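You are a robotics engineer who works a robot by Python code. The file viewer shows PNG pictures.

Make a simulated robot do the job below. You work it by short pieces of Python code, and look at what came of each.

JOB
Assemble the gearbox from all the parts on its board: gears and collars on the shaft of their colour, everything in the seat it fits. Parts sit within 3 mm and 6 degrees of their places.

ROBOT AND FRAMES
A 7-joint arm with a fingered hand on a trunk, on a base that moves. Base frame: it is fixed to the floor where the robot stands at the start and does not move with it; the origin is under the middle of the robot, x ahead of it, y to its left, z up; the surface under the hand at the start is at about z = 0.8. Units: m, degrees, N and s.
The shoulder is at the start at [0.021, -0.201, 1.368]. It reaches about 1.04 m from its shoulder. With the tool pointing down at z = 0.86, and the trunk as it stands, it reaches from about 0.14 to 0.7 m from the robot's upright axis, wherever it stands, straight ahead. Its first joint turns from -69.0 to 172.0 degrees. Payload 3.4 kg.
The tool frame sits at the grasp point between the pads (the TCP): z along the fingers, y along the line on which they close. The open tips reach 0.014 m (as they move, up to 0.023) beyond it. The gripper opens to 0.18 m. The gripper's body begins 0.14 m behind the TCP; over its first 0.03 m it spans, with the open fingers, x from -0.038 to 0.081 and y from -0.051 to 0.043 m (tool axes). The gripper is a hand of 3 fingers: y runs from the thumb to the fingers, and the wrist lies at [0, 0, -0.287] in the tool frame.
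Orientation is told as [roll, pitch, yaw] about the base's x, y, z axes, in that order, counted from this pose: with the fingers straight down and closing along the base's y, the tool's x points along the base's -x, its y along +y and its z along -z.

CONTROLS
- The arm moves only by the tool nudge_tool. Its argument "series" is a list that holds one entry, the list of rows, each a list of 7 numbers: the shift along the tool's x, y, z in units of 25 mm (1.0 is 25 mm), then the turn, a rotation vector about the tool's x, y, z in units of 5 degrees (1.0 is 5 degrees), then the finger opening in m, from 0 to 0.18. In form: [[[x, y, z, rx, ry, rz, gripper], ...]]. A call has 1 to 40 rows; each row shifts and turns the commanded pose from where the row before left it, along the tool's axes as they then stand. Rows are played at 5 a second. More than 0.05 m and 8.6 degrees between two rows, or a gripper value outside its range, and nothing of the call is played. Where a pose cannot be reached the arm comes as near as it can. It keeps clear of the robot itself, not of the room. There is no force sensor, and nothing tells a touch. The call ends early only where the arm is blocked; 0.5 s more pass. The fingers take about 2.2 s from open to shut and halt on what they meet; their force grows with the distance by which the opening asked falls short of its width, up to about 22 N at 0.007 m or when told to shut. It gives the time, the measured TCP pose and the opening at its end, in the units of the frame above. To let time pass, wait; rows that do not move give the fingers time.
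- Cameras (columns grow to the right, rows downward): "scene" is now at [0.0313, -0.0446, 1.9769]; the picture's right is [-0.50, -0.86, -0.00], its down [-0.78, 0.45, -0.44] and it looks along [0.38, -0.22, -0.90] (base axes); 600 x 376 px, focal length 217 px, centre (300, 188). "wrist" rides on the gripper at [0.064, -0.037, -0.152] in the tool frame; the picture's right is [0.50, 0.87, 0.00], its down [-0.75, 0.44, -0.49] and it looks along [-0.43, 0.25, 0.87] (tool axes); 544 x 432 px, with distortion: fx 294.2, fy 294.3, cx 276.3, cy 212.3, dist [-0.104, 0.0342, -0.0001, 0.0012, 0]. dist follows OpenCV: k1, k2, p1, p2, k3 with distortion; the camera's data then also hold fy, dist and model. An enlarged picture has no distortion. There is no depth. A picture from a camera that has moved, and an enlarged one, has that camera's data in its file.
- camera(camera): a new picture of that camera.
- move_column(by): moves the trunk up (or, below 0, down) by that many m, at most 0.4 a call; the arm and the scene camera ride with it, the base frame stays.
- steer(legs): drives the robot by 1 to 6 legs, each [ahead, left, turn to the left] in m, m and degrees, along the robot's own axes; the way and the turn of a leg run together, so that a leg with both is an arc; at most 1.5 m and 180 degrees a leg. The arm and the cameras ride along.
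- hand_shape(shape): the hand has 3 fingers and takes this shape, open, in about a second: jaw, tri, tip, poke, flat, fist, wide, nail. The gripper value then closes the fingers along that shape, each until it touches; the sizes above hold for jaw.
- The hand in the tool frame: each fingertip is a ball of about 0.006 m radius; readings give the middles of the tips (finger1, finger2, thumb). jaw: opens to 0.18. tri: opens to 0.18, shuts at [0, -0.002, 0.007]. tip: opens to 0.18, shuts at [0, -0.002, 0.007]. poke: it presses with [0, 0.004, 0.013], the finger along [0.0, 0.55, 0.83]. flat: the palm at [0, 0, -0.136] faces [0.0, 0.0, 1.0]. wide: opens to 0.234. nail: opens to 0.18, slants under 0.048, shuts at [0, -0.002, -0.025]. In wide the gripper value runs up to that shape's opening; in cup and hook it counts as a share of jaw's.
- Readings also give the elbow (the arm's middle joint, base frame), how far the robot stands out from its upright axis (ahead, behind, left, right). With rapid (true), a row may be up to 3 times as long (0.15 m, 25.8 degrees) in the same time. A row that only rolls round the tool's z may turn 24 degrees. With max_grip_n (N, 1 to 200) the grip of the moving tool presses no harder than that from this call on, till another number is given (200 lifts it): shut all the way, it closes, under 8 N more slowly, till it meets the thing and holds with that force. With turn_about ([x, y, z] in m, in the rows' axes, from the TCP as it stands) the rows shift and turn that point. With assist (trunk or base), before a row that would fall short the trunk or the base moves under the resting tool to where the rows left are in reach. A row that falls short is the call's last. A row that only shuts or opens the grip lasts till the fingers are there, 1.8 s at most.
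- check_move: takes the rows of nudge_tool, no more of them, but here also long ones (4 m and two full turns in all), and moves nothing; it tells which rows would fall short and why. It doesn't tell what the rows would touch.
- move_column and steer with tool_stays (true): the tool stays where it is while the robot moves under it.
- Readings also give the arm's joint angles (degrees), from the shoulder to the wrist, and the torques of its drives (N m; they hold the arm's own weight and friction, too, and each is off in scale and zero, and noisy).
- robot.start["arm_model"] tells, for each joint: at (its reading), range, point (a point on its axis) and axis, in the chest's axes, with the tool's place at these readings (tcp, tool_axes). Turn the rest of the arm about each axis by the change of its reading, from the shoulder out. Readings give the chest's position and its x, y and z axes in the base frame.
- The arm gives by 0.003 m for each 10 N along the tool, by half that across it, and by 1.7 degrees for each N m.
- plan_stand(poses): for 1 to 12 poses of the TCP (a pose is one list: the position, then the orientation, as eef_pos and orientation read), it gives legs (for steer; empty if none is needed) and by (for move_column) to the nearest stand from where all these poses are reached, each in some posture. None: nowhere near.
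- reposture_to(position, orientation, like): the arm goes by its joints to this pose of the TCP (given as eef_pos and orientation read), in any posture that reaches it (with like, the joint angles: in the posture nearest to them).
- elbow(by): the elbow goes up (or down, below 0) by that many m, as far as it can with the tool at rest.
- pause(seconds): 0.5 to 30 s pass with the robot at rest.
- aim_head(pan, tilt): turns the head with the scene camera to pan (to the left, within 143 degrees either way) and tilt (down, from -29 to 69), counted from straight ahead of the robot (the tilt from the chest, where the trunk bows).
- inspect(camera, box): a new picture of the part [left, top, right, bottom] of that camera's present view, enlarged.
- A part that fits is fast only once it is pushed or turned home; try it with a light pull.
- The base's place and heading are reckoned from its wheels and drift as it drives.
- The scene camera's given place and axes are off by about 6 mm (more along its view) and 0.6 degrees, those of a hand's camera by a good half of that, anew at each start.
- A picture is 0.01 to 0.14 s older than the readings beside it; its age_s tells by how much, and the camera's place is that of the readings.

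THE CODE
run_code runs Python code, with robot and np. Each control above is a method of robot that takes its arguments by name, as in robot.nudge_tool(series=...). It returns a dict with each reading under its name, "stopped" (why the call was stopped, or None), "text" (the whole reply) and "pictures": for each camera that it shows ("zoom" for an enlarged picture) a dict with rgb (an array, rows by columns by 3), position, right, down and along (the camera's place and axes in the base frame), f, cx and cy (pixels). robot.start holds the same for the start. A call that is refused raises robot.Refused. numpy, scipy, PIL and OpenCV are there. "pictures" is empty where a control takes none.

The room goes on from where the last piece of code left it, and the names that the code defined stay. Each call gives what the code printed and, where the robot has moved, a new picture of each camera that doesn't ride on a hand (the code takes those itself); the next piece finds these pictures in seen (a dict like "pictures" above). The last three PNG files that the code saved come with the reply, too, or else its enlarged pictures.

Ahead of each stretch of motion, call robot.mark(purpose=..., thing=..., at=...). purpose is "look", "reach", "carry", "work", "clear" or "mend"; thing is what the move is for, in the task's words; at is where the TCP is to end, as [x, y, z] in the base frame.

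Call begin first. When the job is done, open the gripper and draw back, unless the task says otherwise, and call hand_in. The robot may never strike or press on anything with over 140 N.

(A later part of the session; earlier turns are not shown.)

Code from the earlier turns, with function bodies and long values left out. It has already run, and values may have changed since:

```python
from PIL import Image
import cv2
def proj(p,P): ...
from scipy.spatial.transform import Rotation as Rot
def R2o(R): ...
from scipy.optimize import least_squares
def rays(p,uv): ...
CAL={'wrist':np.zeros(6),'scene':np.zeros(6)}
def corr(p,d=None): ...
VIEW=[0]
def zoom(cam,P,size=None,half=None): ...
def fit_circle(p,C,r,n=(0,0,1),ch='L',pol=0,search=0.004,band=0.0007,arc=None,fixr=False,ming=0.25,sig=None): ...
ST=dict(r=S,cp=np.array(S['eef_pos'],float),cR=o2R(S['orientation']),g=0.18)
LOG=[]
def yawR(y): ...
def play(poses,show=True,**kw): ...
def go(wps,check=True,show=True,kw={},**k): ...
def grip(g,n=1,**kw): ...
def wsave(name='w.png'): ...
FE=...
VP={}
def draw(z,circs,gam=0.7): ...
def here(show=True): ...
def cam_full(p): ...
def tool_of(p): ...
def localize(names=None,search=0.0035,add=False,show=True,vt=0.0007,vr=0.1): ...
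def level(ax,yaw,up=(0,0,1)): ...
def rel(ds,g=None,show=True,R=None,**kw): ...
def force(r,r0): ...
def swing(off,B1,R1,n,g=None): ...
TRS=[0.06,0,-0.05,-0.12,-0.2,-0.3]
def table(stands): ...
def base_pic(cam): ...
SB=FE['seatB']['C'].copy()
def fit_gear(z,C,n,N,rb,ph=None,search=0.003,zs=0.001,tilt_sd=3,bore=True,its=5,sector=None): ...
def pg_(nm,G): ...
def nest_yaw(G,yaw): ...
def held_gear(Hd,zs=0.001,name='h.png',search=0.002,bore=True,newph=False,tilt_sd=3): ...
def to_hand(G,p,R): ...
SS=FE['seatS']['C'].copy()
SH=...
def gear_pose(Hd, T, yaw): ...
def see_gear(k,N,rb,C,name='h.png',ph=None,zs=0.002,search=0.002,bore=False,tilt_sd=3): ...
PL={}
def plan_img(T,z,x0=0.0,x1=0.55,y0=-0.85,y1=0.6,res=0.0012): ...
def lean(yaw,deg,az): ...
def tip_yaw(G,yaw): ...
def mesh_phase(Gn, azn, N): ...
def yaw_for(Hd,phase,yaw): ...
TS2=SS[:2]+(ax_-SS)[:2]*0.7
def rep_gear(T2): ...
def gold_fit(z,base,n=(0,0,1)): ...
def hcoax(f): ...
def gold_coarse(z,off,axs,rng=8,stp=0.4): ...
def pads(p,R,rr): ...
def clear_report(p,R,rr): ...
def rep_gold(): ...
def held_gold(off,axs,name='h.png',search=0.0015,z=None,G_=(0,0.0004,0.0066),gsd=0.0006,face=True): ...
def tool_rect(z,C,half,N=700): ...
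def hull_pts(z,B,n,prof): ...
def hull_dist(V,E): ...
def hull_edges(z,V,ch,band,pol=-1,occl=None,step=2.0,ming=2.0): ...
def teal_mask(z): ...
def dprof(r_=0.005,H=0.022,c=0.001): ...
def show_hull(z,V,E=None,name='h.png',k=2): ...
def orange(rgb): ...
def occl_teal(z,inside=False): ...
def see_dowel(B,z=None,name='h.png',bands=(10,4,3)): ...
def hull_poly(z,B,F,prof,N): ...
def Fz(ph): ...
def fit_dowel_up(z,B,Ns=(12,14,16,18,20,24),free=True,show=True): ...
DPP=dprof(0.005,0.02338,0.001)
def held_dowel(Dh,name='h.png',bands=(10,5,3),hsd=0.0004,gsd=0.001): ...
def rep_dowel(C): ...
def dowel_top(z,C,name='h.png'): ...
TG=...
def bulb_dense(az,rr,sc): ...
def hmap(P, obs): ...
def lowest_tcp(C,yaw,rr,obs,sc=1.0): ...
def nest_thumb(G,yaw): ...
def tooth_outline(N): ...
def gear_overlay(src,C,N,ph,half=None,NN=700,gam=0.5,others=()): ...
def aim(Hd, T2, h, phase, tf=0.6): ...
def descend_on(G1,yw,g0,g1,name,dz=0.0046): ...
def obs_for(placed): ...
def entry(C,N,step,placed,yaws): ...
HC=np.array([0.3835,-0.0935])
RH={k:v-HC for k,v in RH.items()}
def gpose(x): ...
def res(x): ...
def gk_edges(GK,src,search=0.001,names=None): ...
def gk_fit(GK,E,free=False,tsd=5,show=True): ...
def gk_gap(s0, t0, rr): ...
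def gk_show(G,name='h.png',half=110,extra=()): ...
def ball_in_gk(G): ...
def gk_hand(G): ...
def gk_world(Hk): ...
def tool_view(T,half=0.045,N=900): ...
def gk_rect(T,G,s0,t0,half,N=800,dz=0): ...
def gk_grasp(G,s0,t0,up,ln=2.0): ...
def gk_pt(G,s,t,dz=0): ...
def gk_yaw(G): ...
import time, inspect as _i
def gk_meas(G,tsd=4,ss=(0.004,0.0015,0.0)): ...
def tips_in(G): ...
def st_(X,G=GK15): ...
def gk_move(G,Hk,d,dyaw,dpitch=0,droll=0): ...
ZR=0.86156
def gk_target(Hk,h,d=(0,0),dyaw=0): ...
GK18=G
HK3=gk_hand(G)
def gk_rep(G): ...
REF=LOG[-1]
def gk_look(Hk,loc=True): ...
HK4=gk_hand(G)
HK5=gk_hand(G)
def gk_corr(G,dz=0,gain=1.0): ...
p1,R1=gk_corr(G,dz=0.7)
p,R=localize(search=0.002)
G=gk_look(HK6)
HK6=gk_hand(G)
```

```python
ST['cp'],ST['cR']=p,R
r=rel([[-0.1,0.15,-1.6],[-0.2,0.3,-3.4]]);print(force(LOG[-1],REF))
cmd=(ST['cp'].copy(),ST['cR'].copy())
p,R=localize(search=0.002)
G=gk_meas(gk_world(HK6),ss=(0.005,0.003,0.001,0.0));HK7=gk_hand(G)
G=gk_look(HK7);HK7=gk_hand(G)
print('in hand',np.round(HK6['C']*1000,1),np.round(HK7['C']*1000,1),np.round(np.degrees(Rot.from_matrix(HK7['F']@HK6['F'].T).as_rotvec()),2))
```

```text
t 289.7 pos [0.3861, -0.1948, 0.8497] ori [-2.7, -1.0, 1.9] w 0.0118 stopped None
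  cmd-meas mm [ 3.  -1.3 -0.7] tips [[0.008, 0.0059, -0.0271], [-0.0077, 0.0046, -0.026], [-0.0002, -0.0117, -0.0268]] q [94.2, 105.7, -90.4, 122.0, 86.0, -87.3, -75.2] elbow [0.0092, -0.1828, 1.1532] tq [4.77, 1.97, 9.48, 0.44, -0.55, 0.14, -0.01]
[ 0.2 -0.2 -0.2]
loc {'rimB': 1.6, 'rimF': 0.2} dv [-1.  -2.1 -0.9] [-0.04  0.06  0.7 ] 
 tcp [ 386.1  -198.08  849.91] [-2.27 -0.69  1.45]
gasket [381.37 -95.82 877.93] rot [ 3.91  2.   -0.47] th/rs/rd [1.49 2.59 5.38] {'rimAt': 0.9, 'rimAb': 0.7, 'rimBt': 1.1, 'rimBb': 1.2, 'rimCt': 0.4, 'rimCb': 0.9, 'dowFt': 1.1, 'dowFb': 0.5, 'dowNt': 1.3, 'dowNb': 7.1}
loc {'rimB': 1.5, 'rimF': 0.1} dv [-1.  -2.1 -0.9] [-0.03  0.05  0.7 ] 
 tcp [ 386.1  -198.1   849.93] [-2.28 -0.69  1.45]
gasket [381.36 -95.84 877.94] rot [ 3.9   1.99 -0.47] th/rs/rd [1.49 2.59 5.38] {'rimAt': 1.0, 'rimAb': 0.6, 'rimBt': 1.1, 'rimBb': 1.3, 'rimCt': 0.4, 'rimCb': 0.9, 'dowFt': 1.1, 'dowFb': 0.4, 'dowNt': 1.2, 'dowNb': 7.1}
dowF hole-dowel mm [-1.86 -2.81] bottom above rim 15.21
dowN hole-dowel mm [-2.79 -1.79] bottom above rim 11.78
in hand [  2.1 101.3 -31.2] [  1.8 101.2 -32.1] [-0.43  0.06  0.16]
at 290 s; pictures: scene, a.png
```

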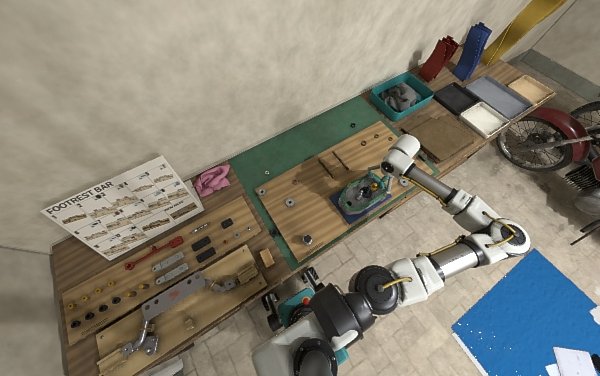

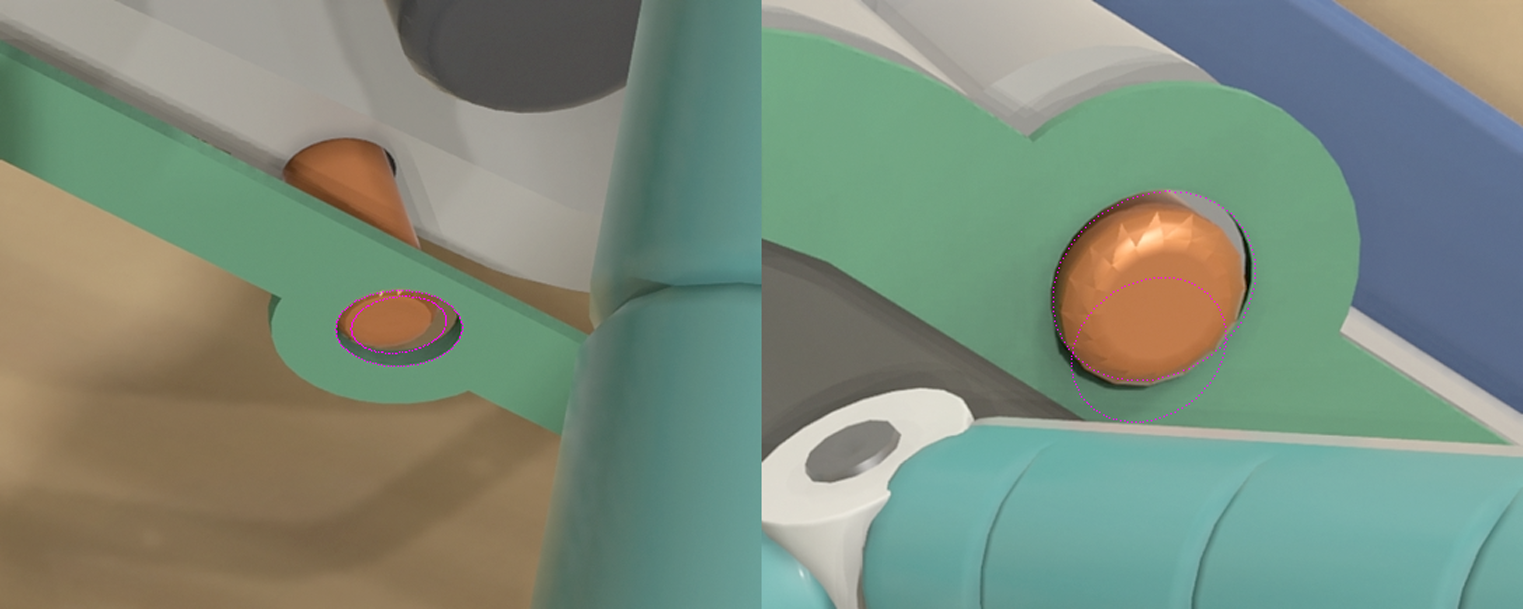

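```python
p,R=localize(['rimF','rimG','rimE','seatD'],search=0.002)
G=gk_world(HK7)
def gk_meas2(G,ss=(0.001,0.0),names=('rimA','rimB','rimC','rimD','rimE','rimF','rimG','dowF')):
    for s in ss:
        E=gk_edges(G,'wrist',search=s,names=names);G=gk_fit(G,E,tsd=4,show=(s==ss[-1]))
    return G
G=gk_meas2(G);gk_rep(G);HK7=gk_hand(G)
def dow_show(G):
    ims=[]
    for k in ('dowF','dowN'):
        X=FE[k]['C']+[0,0,0.012];z=cam_full(zoom('wrist',X,size=0.012))
        z2=dict(z);im=draw(z,[(FE[k]['C']+[0,0,0.0143],0.004,(0,0,1)),(FE[k]['C']+[0,0,0.0133],0.005,(0,0,1))],gam=0.8)
        u,v=proj(z,X);u=int(np.clip(u,110,434));v=int(np.clip(v,110,322));ims.append(cv2.resize(im[v-110:v+110,u-110:u+110],None,fx=3,fy=3,interpolation=cv2.INTER_CUBIC))
    Image.fromarray(np.hstack(ims)).save('a.png')
dow_show(G)
z=zoom('scene',G['C'],half=25);Image.fromarray(cv2.resize(z['rgb'],None,fx=2,fy=2,interpolation=cv2.INTER_CUBIC)).save('b.png')
```

```text
localize: few features ['rimF']
loc {'rimF': 0.1} dv [-0.5  0.6  0.1] [-0.03 -0.04  0.05] 
 tcp [ 388.46 -196.46  850.31] [-2.63 -0.87  1.98]
gasket [382.9  -93.93 876.91] rot [3.64 1.3  0.15] th/rs/rd [1.49 2.59 5.38] {'rimAt': 0.9, 'rimAb': 0.5, 'rimBt': 0.7, 'rimBb': 1.4, 'rimCt': 0.6, 'rimCb': 0.4, 'dowFt': 0.5, 'dowFb': 0.6}
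dowF hole-dowel mm [-0.68 -0.31] bottom above rim 14.73
dowN hole-dowel mm [-0.45 -0.47] bottom above rim 10.41
at 290 s; pictures: a.png, b.png
```

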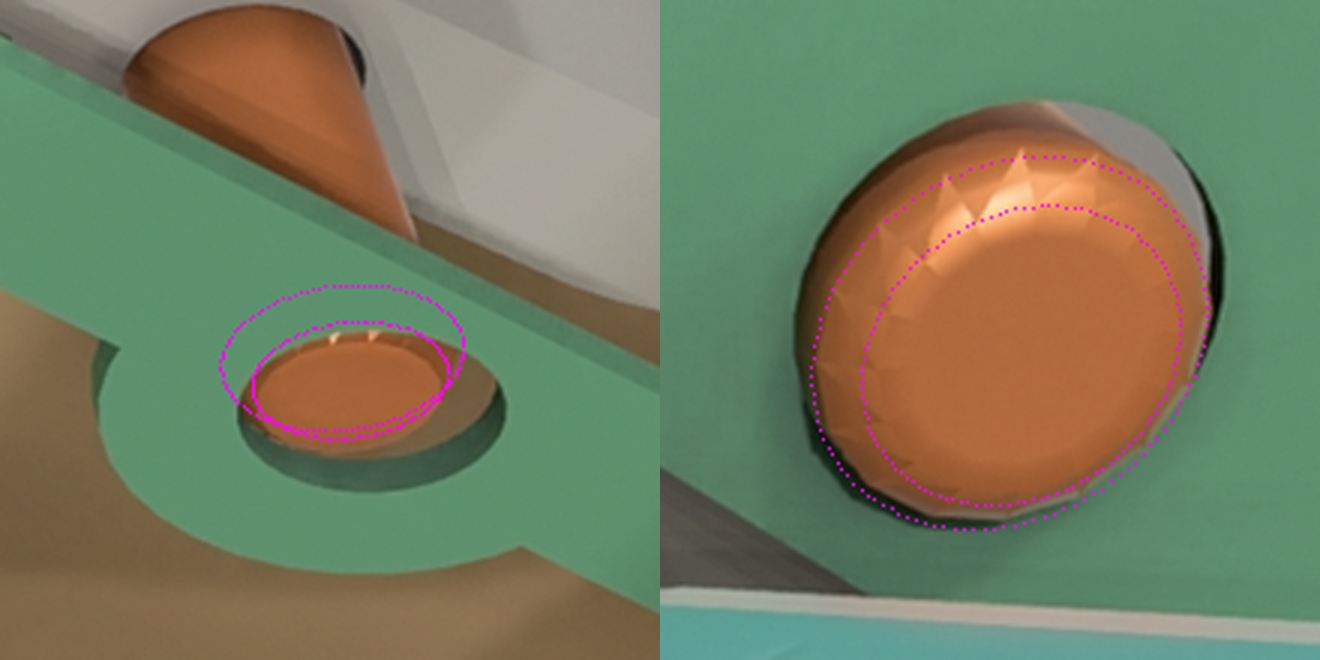

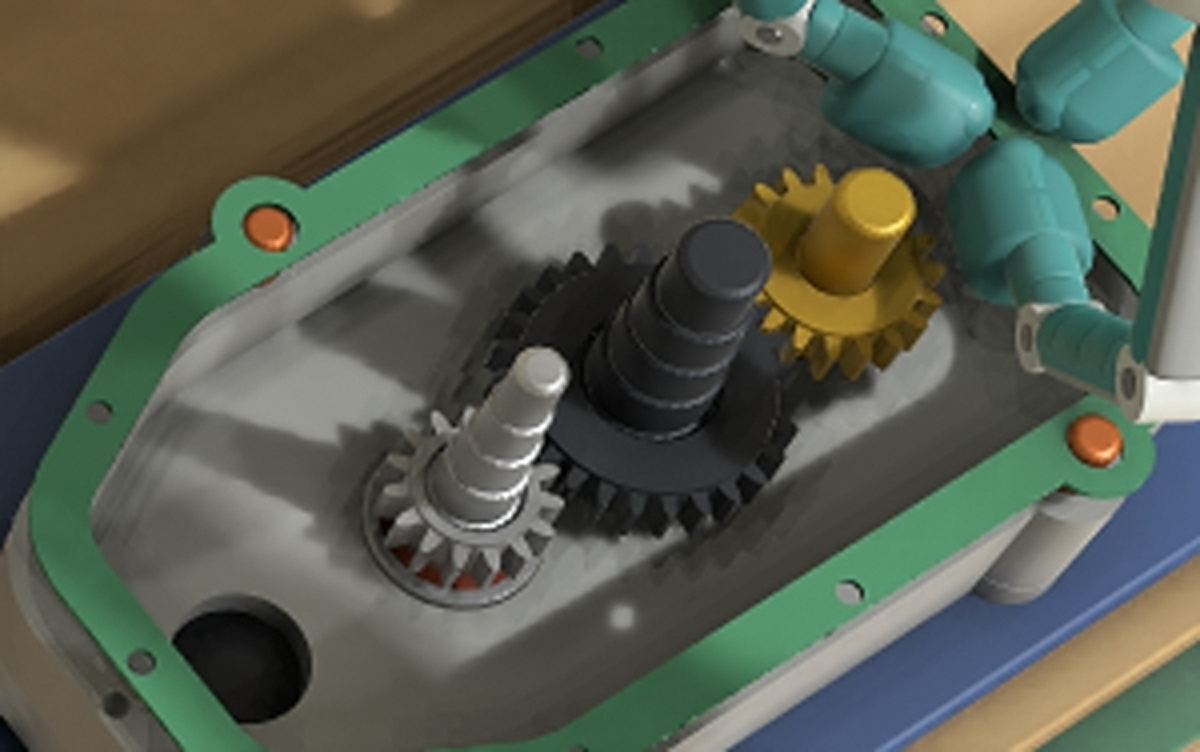

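```python
cN=G['C']+G['F'][:,:2]@RH['dowN']
def about(c,rv,d,p,R):
    Q=Rot.from_rotvec(np.radians(rv)).as_matrix();return c+np.array(d)/1000+Q@(p-c),Q@R
p1,R1=about(cN,[0,0,-0.33],[0.35,0.3,0],p,R)
p2,R2=about(cN,[-1.1,-0.4,-0.33],[0.35,0.3,-0.3],p,R)
p3,R3=about(cN,[-2.2,-0.8,-0.33],[0.35,0.3,-1.0],p,R)
r=play([(p1,R1,0.0),(p1,R1,0.0),(p2,R2,0.0),(p3,R3,0.0)]);print(force(LOG[-1],REF))
cmd=(ST['cp'].copy(),ST['cR'].copy())
p,R=localize(['rimF','seatD'],search=0.002)
G=gk_meas2(gk_world(HK7),ss=(0.005,0.003,0.001,0.0));gk_rep(G);HK8=gk_hand(G)
print('in hand',np.round(HK7['C']*1000,1),np.round(HK8['C']*1000,1),np.round(np.degrees(Rot.from_matrix(HK8['F']@HK7['F'].T).as_rotvec()),2))
dow_show(G)
z=zoom('scene',G['C'],half=25);Image.fromarray(cv2.resize(z['rgb'],None,fx=2,fy=2,interpolation=cv2.INTER_CUBIC)).save('b.png')
```

```text
t 291.0 pos [0.3886, -0.1954, 0.8515] ori [-4.6, -1.7, 1.7] w 0.0094 stopped None
  cmd-meas mm [ 0.4 -2.  -0.2] tips [[0.0068, 0.0044, -0.026], [-0.006, 0.0052, -0.0264], [0.0005, -0.0095, -0.0265]] q [93.7, 106.1, -90.5, 123.8, 83.6, -86.7, -73.3] elbow [0.0109, -0.1815, 1.1584] tq [4.09, 1.59, 9.93, 0.54, -0.63, 0.1, -0.04]
[ 0.3 -0.1 -0.6]
localize: few features ['rimF']
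loc {'rimF': 0.1} dv [ 0.1  0.2 -0.2] [-0.02  0.02  0.01] 
 tcp [ 389.3  -196.62  850.05] [-4.56 -1.69  1.66]
gasket [383.36 -93.94 871.32] rot [ 0.8  -1.21 -0.03] th/rs/rd [1.49 2.59 5.38] {'rimAt': 0.7, 'rimAb': 0.7, 'rimBt': 0.8, 'rimBb': 1.3, 'rimCt': 0.6, 'rimCb': 0.6, 'dowFt': 0.1}
dowF hole-dowel mm [-0.14 -0.49] bottom above rim 9.93
dowN hole-dowel mm [-0.16 -0.4 ] bottom above rim 6.09
in hand [  1.6 101.3 -31.3] [  2.3 100.8 -29.4] [ 0.99 -1.61 -0.05]
at 291 s; pictures: scene, a.png, b.png
```

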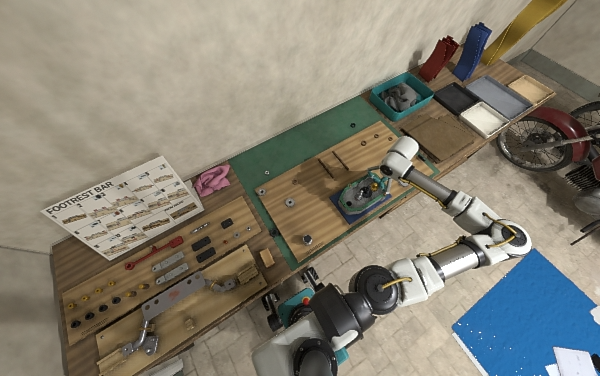

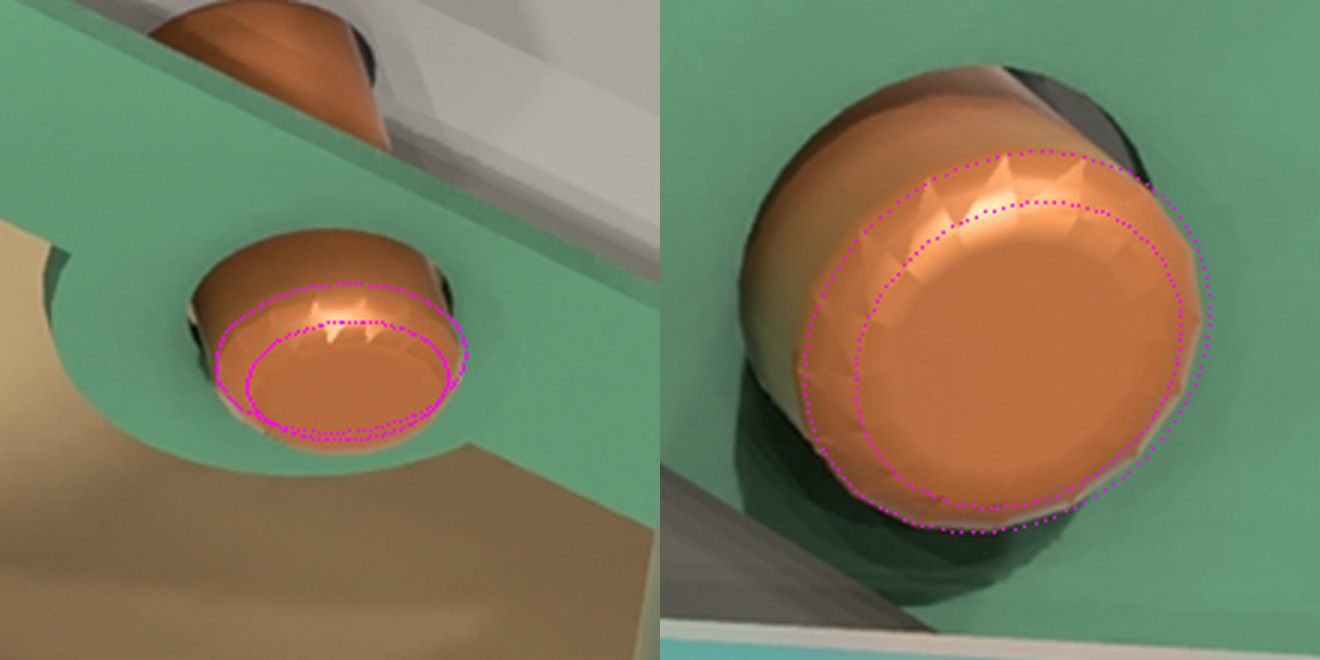

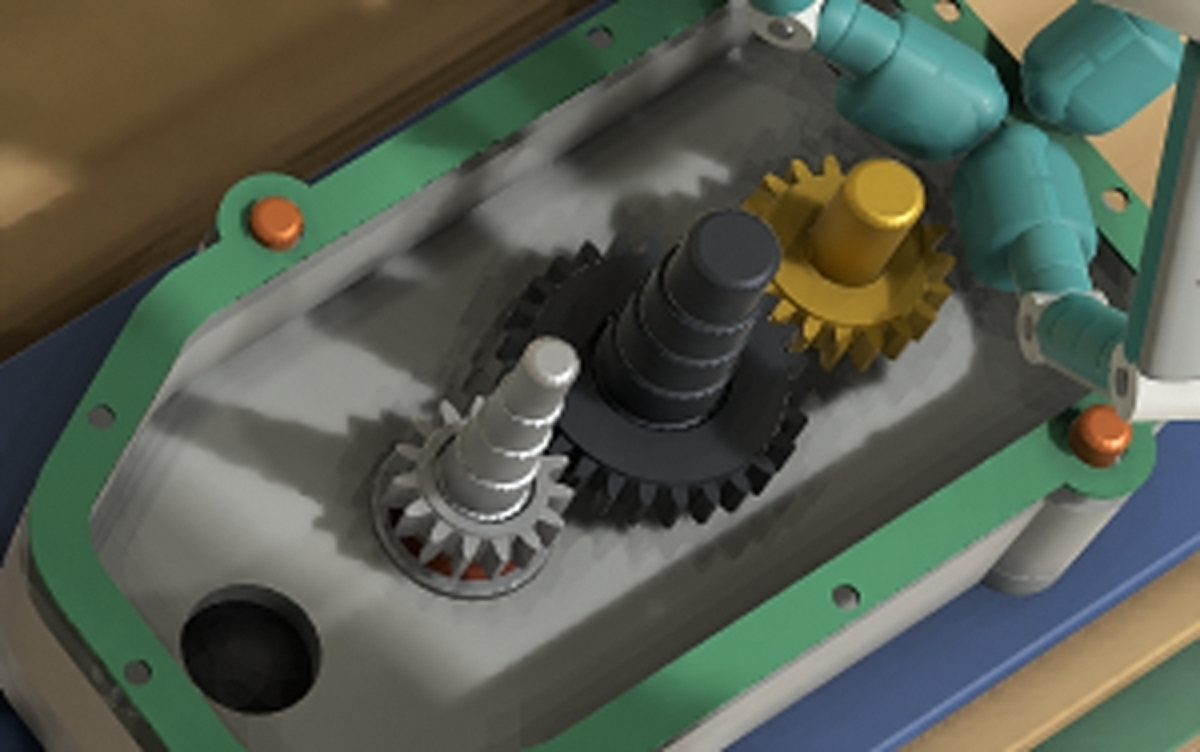

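```python
print('strip bottom above rim',(gk_pt(G,-106,0)[2]-0.0015-ZR)*1000);tips_in(G)
r=rel([[0.1,0.2,-2.2],[0.2,0.4,-4.4]]);print(force(LOG[-1],REF))
cmd=(ST['cp'].copy(),ST['cR'].copy())
p,R=here()
G=gk_meas2(gk_world(HK8),ss=(0.004,0.002,0.001,0.0));gk_rep(G);tips_in(G)
print('strip bottom above rim',(gk_pt(G,-106,0)[2]-0.0015-ZR)*1000)
ST['cp'],ST['cR']=cmd
z=zoom('scene',G['C'],half=25);Image.fromarray(cv2.resize(z['rgb'],None,fx=2,fy=2,interpolation=cv2.INTER_CUBIC)).save('b.png')
```

```text
strip bottom above rim 6.894555414381998
tip s,t,z [-96.2  -6.4   5.5]
tip s,t,z [-95.6   6.4   5.9]
tip s,t,z [-110.1   -0.4    7.3]
heights {'wide': np.float64(58.5), 'narrow': np.float64(61.2), 'nF': np.float64(61.5), 'nN': np.float64(59.1), 'wF': np.float64(59.9), 'wN': np.float64(57.5)}
t 291.7 pos [0.3873, -0.1945, 0.8473] ori [-4.7, -1.7, 1.7] w 0.009 stopped None
  cmd-meas mm [ 2.2 -1.7 -1.6] tips [[0.0068, 0.0044, -0.026], [-0.006, 0.0052, -0.0264], [0.0005, -0.0095, -0.0265]] q [93.3, 106.1, -90.9, 123.9, 83.2, -86.0, -73.1] elbow [0.0108, -0.1835, 1.1544] tq [4.54, 2.02, 9.56, 0.96, -0.67, 0.15, 0.01]
[ 0.2 -0.  -0.4]
tcp [ 387.74 -194.45  845.95] [-4.77 -1.56  1.74]
gasket [381.54 -91.83 865.21] rot [-0.32 -1.21  0.15] th/rs/rd [1.49 2.57 5.38] {'rimAt': 1.2, 'rimAb': 0.8, 'rimBt': 1.2, 'rimBb': 0.9, 'rimCt': 0.5, 'rimCb': 0.3, 'dowFt': 0.3}
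dowF hole-dowel mm [-2.05  1.81] bottom above rim 3.16
dowN hole-dowel mm [-1.76  1.52] bottom above rim 1.41
tip s,t,z [-96.1  -6.4   5.6]
tip s,t,z [-95.6   6.4   6. ]
tip s,t,z [-110.1   -0.4    7.2]
heights {'wide': np.float64(54.4), 'narrow': np.float64(53.0), 'nF': np.float64(54.6), 'nN': np.float64(52.3), 'wF': np.float64(55.4), 'wN': np.float64(53.1)}
strip bottom above rim 2.851698470512809
at 292 s; pictures: scene, b.png
```

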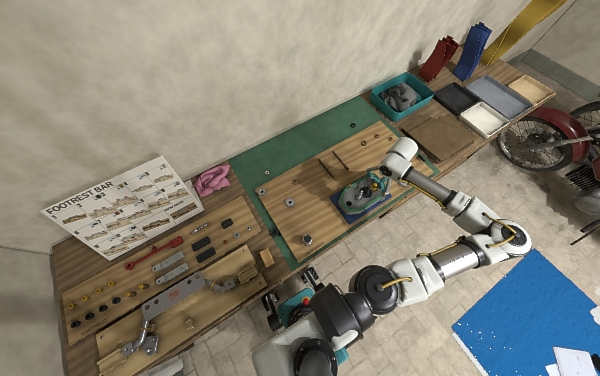

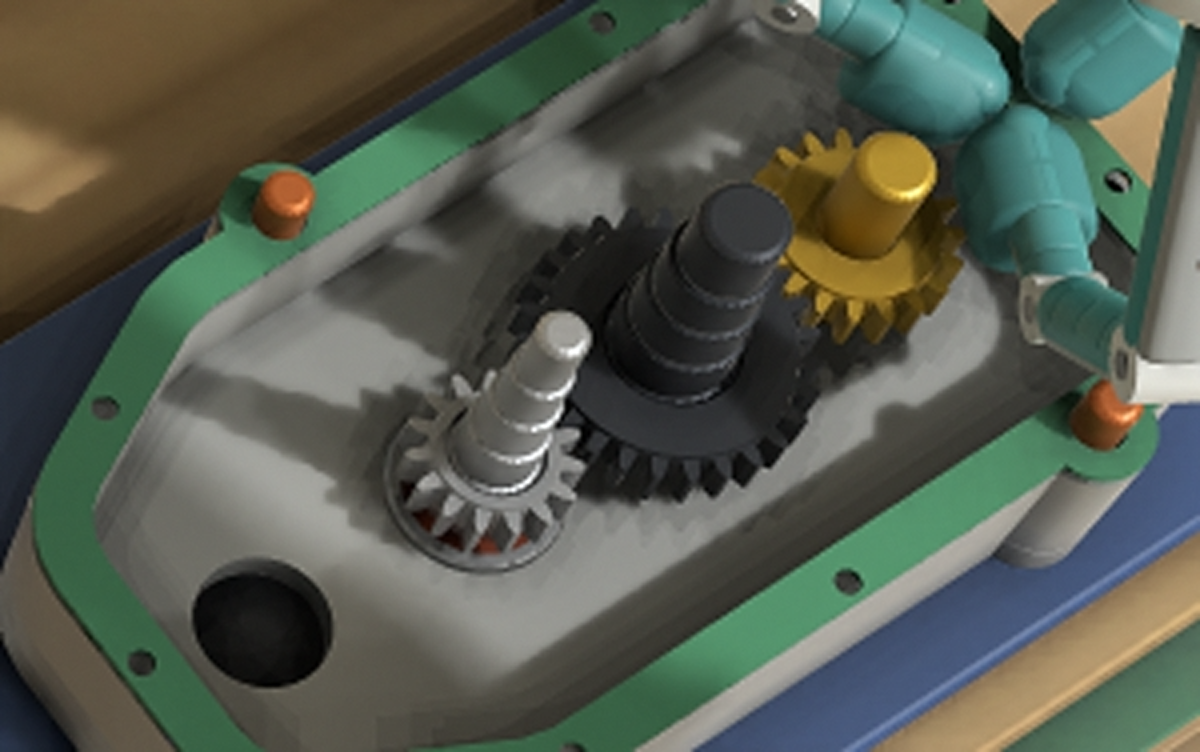

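```python
robot.mark(purpose='clear',thing='gasket',at=[0.389,-0.2,0.935])
r=grip(0.032,show=False)
p0=ST['cp'].copy()
r=go([(p0+[0,0,0.025],None,0.034),(p0+[0,0,0.09],yawR(2),0.04)],v=0.025,v0=0.008,v1=0.012,blend=0.01)
p,R=here()
G=dict(GK18,C=np.array([HC[0],HC[1],ZR+0.0015]),F=np.eye(3))
G=gk_meas2(G,ss=(0.004,0.002,0.001,0.0),names=('rimA','rimB','rimC','rimD','rimE','rimF','rimG'));gk_rep(G)
wsave('w.png')
z=zoom('scene',G['C'],half=30);Image.fromarray(cv2.resize(z['rgb'],None,fx=2,fy=2,interpolation=cv2.INTER_CUBIC)).save('b.png')
print(TG)
```

```text
t 294.6 pos [0.3885, -0.1932, 0.9364] ori [-0.1, -0.2, 2.1] w 0.0393 stopped None
  cmd-meas mm [ 1.  -3.  -0.7] tips [[0.0229, 0.0134, -0.024], [-0.0222, 0.0123, -0.0242], [-0.0004, -0.0272, -0.0252]] q [98.7, 103.6, -79.2, 118.4, 95.1, -101.5, -76.5] elbow [0.0235, -0.1852, 1.1539] tq [6.01, -0.59, 10.09, -0.4, -0.39, -0.02, 0.0]
tcp [ 389.69 -195.43  937.16] [-0.3  -0.05  2.08]
gasket [382.24 -93.65 863.6 ] rot [-0.04  0.01 -0.03] th/rs/rd [1.49 2.54 5.35] {'rimAt': 1.3, 'rimAb': 0.6, 'rimBt': 1.1, 'rimBb': 0.7, 'rimCt': 0.4, 'rimCb': 0.3, 'rimDt': 0.3, 'rimDb': 0.3, 'rimFt': 0.5, 'rimFb': 0.3, 'rimGt': 0.3, 'rimGb': 0.4}
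dowF hole-dowel mm [-1.25 -0.18] bottom above rim 0.51
dowN hole-dowel mm [-1.3  -0.13] bottom above rim 0.61
{'dow1': [([0.7236, -0.14, 0.82], array([[-0.8480481 ,  0.52991926,  0.        ],
       [ 0.52991926,  0.8480481 ,  0.        ],
       [ 0.        ,  0.        , -1.        ]]))], 'dowN': [([0.329, -0.167, 0.875], array([[-1.,  0.,  0.],
       [ 0.,  1.,  0.],
       [ 0.,  0., -1.]])), ([0.329, -0.167, 0.93], array([[-1.,  0.,  0.],
       [ 0.,  1.,  0.],
       [ 0.,  0., -1.]]))], 'goldg': [([0.773, 0.359, 0.812], array([[-1.,  0.,  0.],
       [ 0.,  1.,  0.],
       [ 0.,  0., -1.]])), ([0.773, 0.359, 0.85], array([[-1.,  0.,  0.],
       [ 0.,  1.,  0.],
       [ 0.,  0., -1.]]))], 'gseat': [([0.387, -0.159, 0.86], array([[-1.,  0.,  0.],
       [ 0.,  1.,  0.],
       [ 0.,  0., -1.]])), ([0.387, -0.159, 0.93], array([[-1.,  0.,  0.],
       [ 0.,  1.,  0.],
       [ 0.,  0., -1.]]))], 's18': [([0.636, 0.298, 0.826], array([[-0.54463904,  0.83867057,  0.        ],
       [ 0.83867057,  0.54463904,  0.        ],
       [ 0.        ,  0.        , -1.        ]]))], 'seatS': [([0.3825, -0.071, 0.87], array([[-0.54463904,  0.83867057,  0.        ],
       [ 0.83867057,  0.54463904,  0.        ],
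       [ 0.        ,  0.        , -1.        ]])), ([0.3825, -0.071, 0.94], array([[-0.54463904,  0.83867057,  0.        ],
       [ 0.83867057,  0.54463904,  0.        ],
       [ 0.        ,  0.        , -1.        ]]))], 'b24': [([0.5, -0.462, 0.826], array([[-1.,  0.,  0.],
       [ 0.,  1.,  0.],
       [ 0.,  0., -1.]]))], 'seatB': [([0.385, -0.113, 0.87], array([[-0.8660254, -0.5      ,  0.       ],
       [-0.5      ,  0.8660254,  0.       ],
       [ 0.       ,  0.       , -1.       ]])), ([0.385, -0.113, 0.94], array([[-0.8660254, -0.5      ,  0.       ],
       [-0.5      ,  0.8660254,  0.       ],
       [ 0.       ,  0.       , -1.       ]]))], 's21': [([0.519, 0.209, 0.826], array([[-0.54463904,  0.83867057,  0.        ],
       [ 0.83867057,  0.54463904,  0.        ],
       [ 0.        ,  0.        , -1.        ]]))], 'b18': [([0.4375, 0.334, 0.812], array([[-1.,  0.,  0.],
       [ 0.,  1.,  0.],
       [ 0.,  0., -1.]]))], 's24': [([0.344, -0.32, 0.826], array([[-0.54463904,  0.83867057,  0.        ],
       [ 0.83867057,  0.54463904,  0.        ],
       [ 0.        ,  0.        , -1.        ]]))], 'scol': [([0.725, 0.23, 0.812], array([[-0.8660254,  0.5      ,  0.       ],
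       [ 0.5      ,  0.8660254,  0.       ],
       [ 0.       ,  0.       , -1.       ]]))], 'bcol': [([0.768, -0.328, 0.812], array([[-1.,  0.,  0.],
       [ 0.,  1.,  0.],
       [ 0.,  0., -1.]]))], 'drum': [([0.325, 0.235, 0.87], array([[-0.54463904,  0.83867057,  0.        ],
       [ 0.83867057,  0.54463904,  0.        ],
       [ 0.        ,  0.        , -1.        ]])), ([0.325, 0.235, 0.95], array([[-0.54463904,  0.83867057,  0.        ],
       [ 0.83867057,  0.54463904,  0.        ],
       [ 0.        ,  0.        , -1.        ]]))], 'seatD': [([0.38, -0.02, 0.89], array([[-0.54463904,  0.83867057,  0.        ],
       [ 0.83867057,  0.54463904,  0.        ],
       [ 0.        ,  0.        , -1.        ]])), ([0.38, -0.02, 0.96], array([[-0.54463904,  0.83867057,  0.        ],
       [ 0.83867057,  0.54463904,  0.        ],
       [ 0.        ,  0.        , -1.        ]]))]}
at 295 s; pictures: scene, w.png, b.png
```

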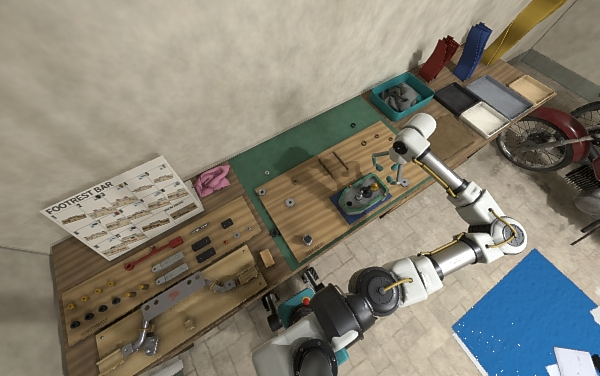

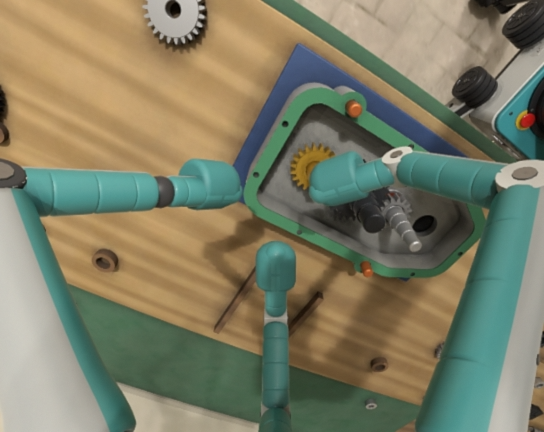

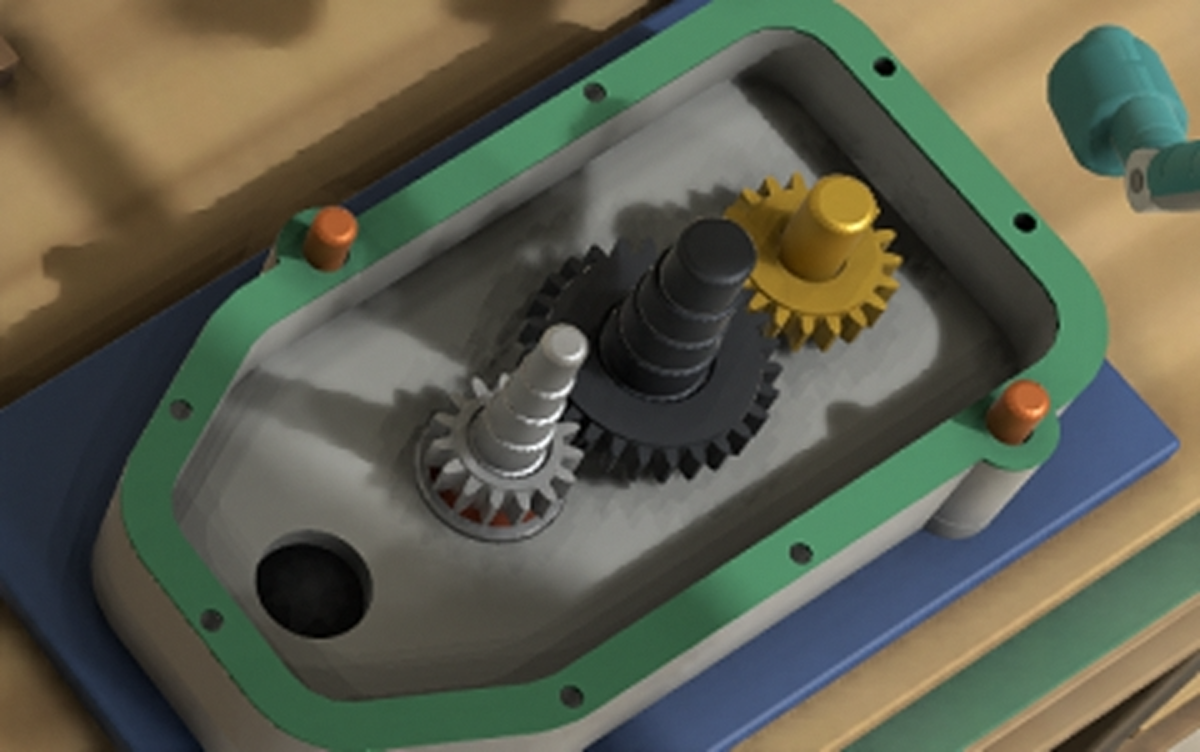

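```python
GKF=dict(C=np.array([HC[0],HC[1],ZR+0.0015]),F=np.eye(3),th=0.0015,rs=0.00254,rd=0.00535)
SM=('rimA','rimB','rimC','rimD','rimE','rimF','rimG')
def loc2(search=0.004,show=True,vt=0.0009,vr=0.1,free=False):
    global GKF
    key=('wrist',VIEW[0]);VP.pop(key,None);x=np.zeros(9)
    for s in (search,0.001,0.0):
        E=gk_edges(GKF,'wrist',search=s,names=SM);fs=[]
        if s==0:
            F=FE['seatD'];bp=base_pic('wrist');bp['cam']='wrist';bp['view']=key;u,v=proj(cam_full(bp),F['C'])
            if 20<u<524 and 20<v<412:
                try:
                    f=fit_circle(cam_full(zoom('wrist',F['C'],size=0.022)),F['C'],F['r'],ch=F['ch'],pol=F['pol'],search=0.001,band=0.0005,ming=0.12)
                    if f['frac']>0.72 and abs(f['r']-F['r'])<0.0004 and f['rms']<0.0001: fs=[f]
                except Exception: pass
        def res(x,split=False):
            o=[];v=x[:6];Q=Rot.from_rotvec([0,0,x[8]]).as_matrix()@GKF['F'];C=GKF['C']+[x[6],x[7],0]
            for e in E:
                q=corr(e['pic'],CAL['wrist']+v);d=rays(q,e['uv'][::3]);c=C+Q[:,:2]@RH[e['k']]-[0,0,e['bot']*0.0015];t=(c[2]-q['position'][2])/d[:,2]
                o.append((np.linalg.norm(q['position']+d*t[:,None]-c,axis=1)-GKF['rs'])/e['px']/1.5)
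            for f in fs:
                q=corr(f['pic'],CAL['wrist']+v);d=rays(q,f['uv'][::5]);c=FE['seatD']['C'];t=(c[2]-q['position'][2])/d[:,2]
                o.append((np.linalg.norm(q['position']+d*t[:,None]-c,axis=1)-FE['seatD']['r'])*1770/t/1.5)
            if split: return o
            k=1 if free else 1e-3
            return np.concatenate(o+[v[:3]/vt,v[3:]/np.radians(vr),x[6:8]/(0.0003*k),x[8:]/np.radians(0.12*k)])
        if not E: print('loc2: no features');break
        sc=[.001]*3+[.002]*3+[.0003]*2+[.002]
        if s==search: x=least_squares(res,x,x_scale=sc,loss='soft_l1',f_scale=6).x
        x=least_squares(res,x,x_scale=sc,loss='soft_l1',f_scale=1).x;VP[key]=x[:6].copy()
    bp=base_pic('wrist');bp['cam']='wrist';bp['view']=key;p,R=tool_of(cam_full(bp))
    if show and E: print('loc',{n:round(float(np.sqrt((o**2).mean())),1) for n,o in zip([e['k'][3]+'tb'[e['bot']] for e in E]+['seatD']*len(fs),res(x,True))},'dv',np.round(x[:3]*1000,1),np.round(np.degrees(x[3:6]),2),'\n tcp',np.round(p*1000,2),np.round(R2o(R),2),('gk',np.round(x[6:8]*1000,2),round(np.degrees(x[8]),3)) if free else '')
    ST['cp'],ST['cR']=p,R
    if free: return x
    return p,R
x=loc2(free=True)
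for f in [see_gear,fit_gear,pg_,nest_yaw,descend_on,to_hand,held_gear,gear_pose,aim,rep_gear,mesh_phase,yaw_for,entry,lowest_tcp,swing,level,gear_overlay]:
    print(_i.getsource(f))
```

```text
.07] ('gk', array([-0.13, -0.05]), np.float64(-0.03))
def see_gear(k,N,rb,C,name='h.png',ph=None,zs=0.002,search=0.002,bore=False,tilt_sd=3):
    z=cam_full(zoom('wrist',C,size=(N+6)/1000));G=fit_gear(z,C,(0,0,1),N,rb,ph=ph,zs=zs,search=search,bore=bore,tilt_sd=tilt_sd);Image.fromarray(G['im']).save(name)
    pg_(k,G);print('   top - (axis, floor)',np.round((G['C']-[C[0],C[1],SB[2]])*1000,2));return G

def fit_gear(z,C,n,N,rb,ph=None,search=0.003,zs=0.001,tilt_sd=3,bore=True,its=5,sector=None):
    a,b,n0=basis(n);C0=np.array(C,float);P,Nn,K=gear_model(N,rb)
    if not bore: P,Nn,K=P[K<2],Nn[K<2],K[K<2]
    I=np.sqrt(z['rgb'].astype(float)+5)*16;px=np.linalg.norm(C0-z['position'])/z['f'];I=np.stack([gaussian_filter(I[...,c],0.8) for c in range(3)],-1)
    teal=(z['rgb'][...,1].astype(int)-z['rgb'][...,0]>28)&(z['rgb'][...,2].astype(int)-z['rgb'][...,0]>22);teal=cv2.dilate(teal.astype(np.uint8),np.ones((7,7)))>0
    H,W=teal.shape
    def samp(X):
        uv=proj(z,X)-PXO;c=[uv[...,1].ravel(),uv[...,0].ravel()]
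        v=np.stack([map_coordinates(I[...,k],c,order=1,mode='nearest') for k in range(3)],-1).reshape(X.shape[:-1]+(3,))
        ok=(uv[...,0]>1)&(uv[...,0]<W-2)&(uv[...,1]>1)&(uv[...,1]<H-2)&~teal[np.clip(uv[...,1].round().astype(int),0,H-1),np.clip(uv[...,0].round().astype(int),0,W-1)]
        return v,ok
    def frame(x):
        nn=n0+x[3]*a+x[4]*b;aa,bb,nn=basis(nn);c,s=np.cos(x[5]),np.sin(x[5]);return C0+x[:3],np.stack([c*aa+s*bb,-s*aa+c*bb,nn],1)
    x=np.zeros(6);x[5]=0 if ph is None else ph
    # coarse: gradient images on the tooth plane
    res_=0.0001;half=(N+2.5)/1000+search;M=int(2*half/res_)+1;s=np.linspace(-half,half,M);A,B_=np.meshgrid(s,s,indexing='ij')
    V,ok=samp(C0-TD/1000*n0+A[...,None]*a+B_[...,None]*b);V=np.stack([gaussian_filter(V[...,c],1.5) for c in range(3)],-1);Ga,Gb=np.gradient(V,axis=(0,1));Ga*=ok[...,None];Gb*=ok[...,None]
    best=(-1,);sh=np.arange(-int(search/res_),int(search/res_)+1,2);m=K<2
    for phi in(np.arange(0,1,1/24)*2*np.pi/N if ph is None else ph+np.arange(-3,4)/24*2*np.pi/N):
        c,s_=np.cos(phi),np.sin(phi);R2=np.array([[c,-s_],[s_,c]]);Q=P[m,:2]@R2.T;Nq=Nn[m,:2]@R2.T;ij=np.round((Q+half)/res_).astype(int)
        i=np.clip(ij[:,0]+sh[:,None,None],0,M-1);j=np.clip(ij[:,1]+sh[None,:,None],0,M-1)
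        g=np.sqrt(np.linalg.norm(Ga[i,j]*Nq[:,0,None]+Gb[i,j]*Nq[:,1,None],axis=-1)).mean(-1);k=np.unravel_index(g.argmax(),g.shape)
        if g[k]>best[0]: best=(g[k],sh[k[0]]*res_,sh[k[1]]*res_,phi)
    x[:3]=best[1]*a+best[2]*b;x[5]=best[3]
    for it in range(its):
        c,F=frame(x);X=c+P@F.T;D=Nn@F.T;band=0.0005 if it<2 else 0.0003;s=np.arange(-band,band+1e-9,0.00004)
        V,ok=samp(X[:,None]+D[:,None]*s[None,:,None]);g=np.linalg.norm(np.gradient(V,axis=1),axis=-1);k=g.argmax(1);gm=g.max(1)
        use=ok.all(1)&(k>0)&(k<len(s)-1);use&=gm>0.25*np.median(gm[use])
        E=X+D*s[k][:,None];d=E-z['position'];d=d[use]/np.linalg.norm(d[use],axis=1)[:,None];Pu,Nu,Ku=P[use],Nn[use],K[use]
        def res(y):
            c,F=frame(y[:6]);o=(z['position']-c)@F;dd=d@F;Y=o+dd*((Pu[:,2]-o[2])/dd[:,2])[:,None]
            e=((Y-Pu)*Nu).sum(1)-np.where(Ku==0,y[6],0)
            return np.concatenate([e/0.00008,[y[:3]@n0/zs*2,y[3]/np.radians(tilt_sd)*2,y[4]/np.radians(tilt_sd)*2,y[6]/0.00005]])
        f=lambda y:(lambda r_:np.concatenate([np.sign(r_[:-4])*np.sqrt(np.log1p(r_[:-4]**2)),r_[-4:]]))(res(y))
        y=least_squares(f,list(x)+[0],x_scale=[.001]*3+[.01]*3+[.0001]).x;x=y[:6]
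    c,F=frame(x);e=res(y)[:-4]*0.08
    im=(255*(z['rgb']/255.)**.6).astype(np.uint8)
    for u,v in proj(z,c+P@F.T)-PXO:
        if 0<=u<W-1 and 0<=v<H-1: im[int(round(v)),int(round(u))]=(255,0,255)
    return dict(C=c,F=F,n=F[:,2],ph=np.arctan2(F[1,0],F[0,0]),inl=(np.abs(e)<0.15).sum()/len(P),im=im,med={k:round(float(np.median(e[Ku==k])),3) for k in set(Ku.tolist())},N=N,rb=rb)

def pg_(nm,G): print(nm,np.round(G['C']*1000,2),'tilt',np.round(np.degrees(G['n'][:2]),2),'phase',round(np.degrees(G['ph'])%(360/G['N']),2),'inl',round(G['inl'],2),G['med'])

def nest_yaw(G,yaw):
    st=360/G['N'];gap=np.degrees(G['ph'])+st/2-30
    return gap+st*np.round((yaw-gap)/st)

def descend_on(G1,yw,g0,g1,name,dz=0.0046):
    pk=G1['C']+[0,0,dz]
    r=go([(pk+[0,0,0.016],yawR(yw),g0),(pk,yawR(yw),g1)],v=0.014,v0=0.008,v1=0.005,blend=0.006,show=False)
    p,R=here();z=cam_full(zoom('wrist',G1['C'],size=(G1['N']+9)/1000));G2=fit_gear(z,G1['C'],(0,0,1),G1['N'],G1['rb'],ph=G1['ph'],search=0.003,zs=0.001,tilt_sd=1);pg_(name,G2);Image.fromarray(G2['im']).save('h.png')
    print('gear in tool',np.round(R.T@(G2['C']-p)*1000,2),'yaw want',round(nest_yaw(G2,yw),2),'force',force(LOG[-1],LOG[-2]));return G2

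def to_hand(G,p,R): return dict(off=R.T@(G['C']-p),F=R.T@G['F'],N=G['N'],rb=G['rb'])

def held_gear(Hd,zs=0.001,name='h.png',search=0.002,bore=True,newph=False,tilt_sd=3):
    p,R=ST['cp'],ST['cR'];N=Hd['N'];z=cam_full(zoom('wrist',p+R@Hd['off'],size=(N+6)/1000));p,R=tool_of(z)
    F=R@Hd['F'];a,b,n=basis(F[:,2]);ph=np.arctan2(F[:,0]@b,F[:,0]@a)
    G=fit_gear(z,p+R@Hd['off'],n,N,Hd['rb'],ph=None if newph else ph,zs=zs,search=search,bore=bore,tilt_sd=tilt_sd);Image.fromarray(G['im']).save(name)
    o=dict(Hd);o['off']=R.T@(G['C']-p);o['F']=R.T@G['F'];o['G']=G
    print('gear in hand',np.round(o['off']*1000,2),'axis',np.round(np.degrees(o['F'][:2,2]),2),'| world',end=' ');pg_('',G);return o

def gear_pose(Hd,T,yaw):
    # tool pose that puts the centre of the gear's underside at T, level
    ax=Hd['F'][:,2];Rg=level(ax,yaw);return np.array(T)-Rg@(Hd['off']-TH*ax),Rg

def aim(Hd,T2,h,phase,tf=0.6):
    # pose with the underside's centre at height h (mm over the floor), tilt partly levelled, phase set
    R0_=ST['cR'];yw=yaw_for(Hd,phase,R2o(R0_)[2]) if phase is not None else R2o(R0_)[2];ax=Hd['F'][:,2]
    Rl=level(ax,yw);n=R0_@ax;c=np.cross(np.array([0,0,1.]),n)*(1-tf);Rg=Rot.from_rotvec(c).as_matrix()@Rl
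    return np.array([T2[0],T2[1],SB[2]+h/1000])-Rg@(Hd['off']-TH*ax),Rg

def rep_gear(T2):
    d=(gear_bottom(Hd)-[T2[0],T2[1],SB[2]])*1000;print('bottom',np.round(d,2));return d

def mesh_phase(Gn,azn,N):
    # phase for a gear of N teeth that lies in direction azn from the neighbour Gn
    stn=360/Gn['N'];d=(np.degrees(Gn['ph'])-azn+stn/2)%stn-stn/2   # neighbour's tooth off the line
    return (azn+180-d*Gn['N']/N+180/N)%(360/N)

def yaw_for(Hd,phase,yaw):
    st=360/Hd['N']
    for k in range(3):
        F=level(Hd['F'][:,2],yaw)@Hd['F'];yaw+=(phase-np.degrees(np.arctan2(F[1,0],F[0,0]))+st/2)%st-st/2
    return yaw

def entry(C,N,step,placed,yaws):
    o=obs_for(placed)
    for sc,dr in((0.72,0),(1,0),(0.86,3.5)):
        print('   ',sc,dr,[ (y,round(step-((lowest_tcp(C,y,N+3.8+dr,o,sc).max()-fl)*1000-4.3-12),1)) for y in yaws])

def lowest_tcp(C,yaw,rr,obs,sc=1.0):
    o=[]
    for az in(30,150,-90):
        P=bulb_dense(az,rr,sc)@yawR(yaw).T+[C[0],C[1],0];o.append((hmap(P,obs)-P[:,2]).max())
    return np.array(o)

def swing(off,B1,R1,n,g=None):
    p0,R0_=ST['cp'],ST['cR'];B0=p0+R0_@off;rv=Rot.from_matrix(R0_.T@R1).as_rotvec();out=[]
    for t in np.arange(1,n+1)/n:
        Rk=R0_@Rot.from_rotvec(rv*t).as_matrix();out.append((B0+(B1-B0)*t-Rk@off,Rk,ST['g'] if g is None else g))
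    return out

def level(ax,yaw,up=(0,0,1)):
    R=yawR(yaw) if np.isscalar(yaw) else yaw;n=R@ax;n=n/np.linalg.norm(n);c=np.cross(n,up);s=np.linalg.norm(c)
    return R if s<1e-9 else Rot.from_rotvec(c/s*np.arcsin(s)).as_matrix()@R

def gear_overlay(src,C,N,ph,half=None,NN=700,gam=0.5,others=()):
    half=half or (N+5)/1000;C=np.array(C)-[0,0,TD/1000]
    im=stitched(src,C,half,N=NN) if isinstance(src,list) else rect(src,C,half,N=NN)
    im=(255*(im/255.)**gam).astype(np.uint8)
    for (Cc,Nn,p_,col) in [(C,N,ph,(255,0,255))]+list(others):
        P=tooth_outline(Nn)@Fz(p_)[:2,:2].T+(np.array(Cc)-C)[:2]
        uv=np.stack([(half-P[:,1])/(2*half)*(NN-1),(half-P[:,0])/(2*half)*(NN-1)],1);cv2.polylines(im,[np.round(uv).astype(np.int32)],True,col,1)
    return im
at 295 s; pictures: 5572_zoom.png, 5574_zoom.png, 5577_zoom.png
```

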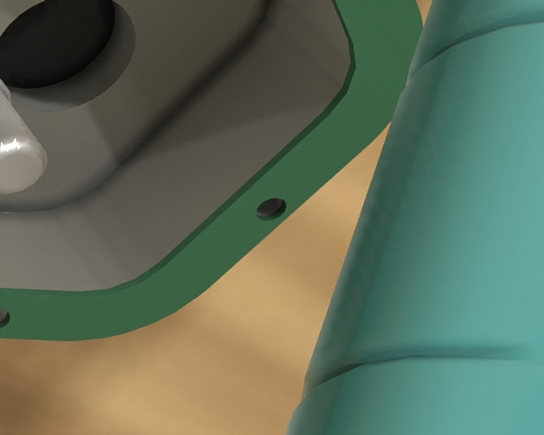

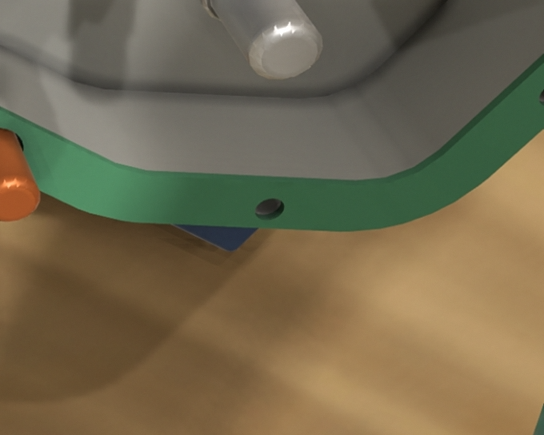

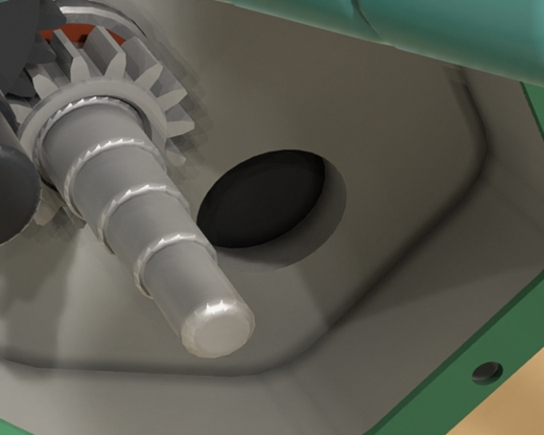

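```python
GKF['C']=GKF['C']+[x[6],x[7],0];GKF['F']=Rot.from_rotvec([0,0,x[8]]).as_matrix()
p,R=loc2()
for k in ('dow1','dowN','goldg','gseat'): TG.pop(k,None)
TG['b21']=[([0.403,-0.50,0.82],yawR(0))]
TG['b21t']=[([0.403,-0.51,0.825],Rot.from_rotvec([np.radians(27),0,0]).as_matrix()@yawR(0))]
print(TRS)
S_=[(0.0,0.2,0),(0.03,0.2,0),(0.05,0.2,0),(0.05,0.16,0),(0.05,0.12,0),(0.02,0.12,0)]
print(' '*7,'  '.join(str(s[:2]).ljust(16) for s in S_));table(S_)
print(PL.keys(),SH.keys(),TS2,SB,SS)
```

```text
loc {'At': 0.9, 'Ab': 0.3, 'Bt': 0.6, 'Bb': 0.4, 'Ct': 0.2, 'Cb': 0.3, 'Dt': 0.3, 'Db': 0.3, 'Ft': 0.3, 'Fb': 0.2, 'Gt': 0.2, 'Gb': 0.3, 'seatD': 0.3} dv [-0.5  0.2  1. ] [-0.07  0.    0.02] 
 tcp [ 390.72 -195.39  936.52] [-0.26 -0.1   2.06] 
[0.06, 0, -0.05, -0.12, -0.2, -0.3]
        (0.0, 0.2)        (0.03, 0.2)       (0.05, 0.2)       (0.05, 0.16)      (0.05, 0.12)      (0.02, 0.12)    
s18     .#####            ######            ######            ######            ######            .#####          
seatS   ##....            #.....            #.....            #.....            #.....            #.....          
b24     ######            ######            ######            ######            ######            ######          
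seatB   ###...            #.....            #.....            #.....            #.....            #.....          
s21     ######            ######            ######            ######            ######            ######          
b18     ######            ######            ######            ######            ######            ######          
s24     ######            ######            ######            ####..            ###...            ####..          
scol    ...###            ..####            .#####            ..####            ...###            ....##          
bcol    ......            .....#            ....##            ....##            ...###            ....##          
drum    ###...            ##....            #.....            ##....            ######            ######          
seatD   ##....            #.....            ......            ......            ......            #.....          
b21     ######            ######            ######            ######            ######            ######          
b21t    ....##            ...###            ...###            .#####            ######            .#####          
dict_keys(['b27', 's15', 'g19']) dict_keys(['B', 'S']) [ 0.38284081 -0.07115609] [ 0.38463124 -0.11325109  0.83763669] [ 0.38255325 -0.07133315  0.83763669]
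at 295 s; pictures: 5621_zoom.png, 5623_zoom.png, 5626_zoom.png
```

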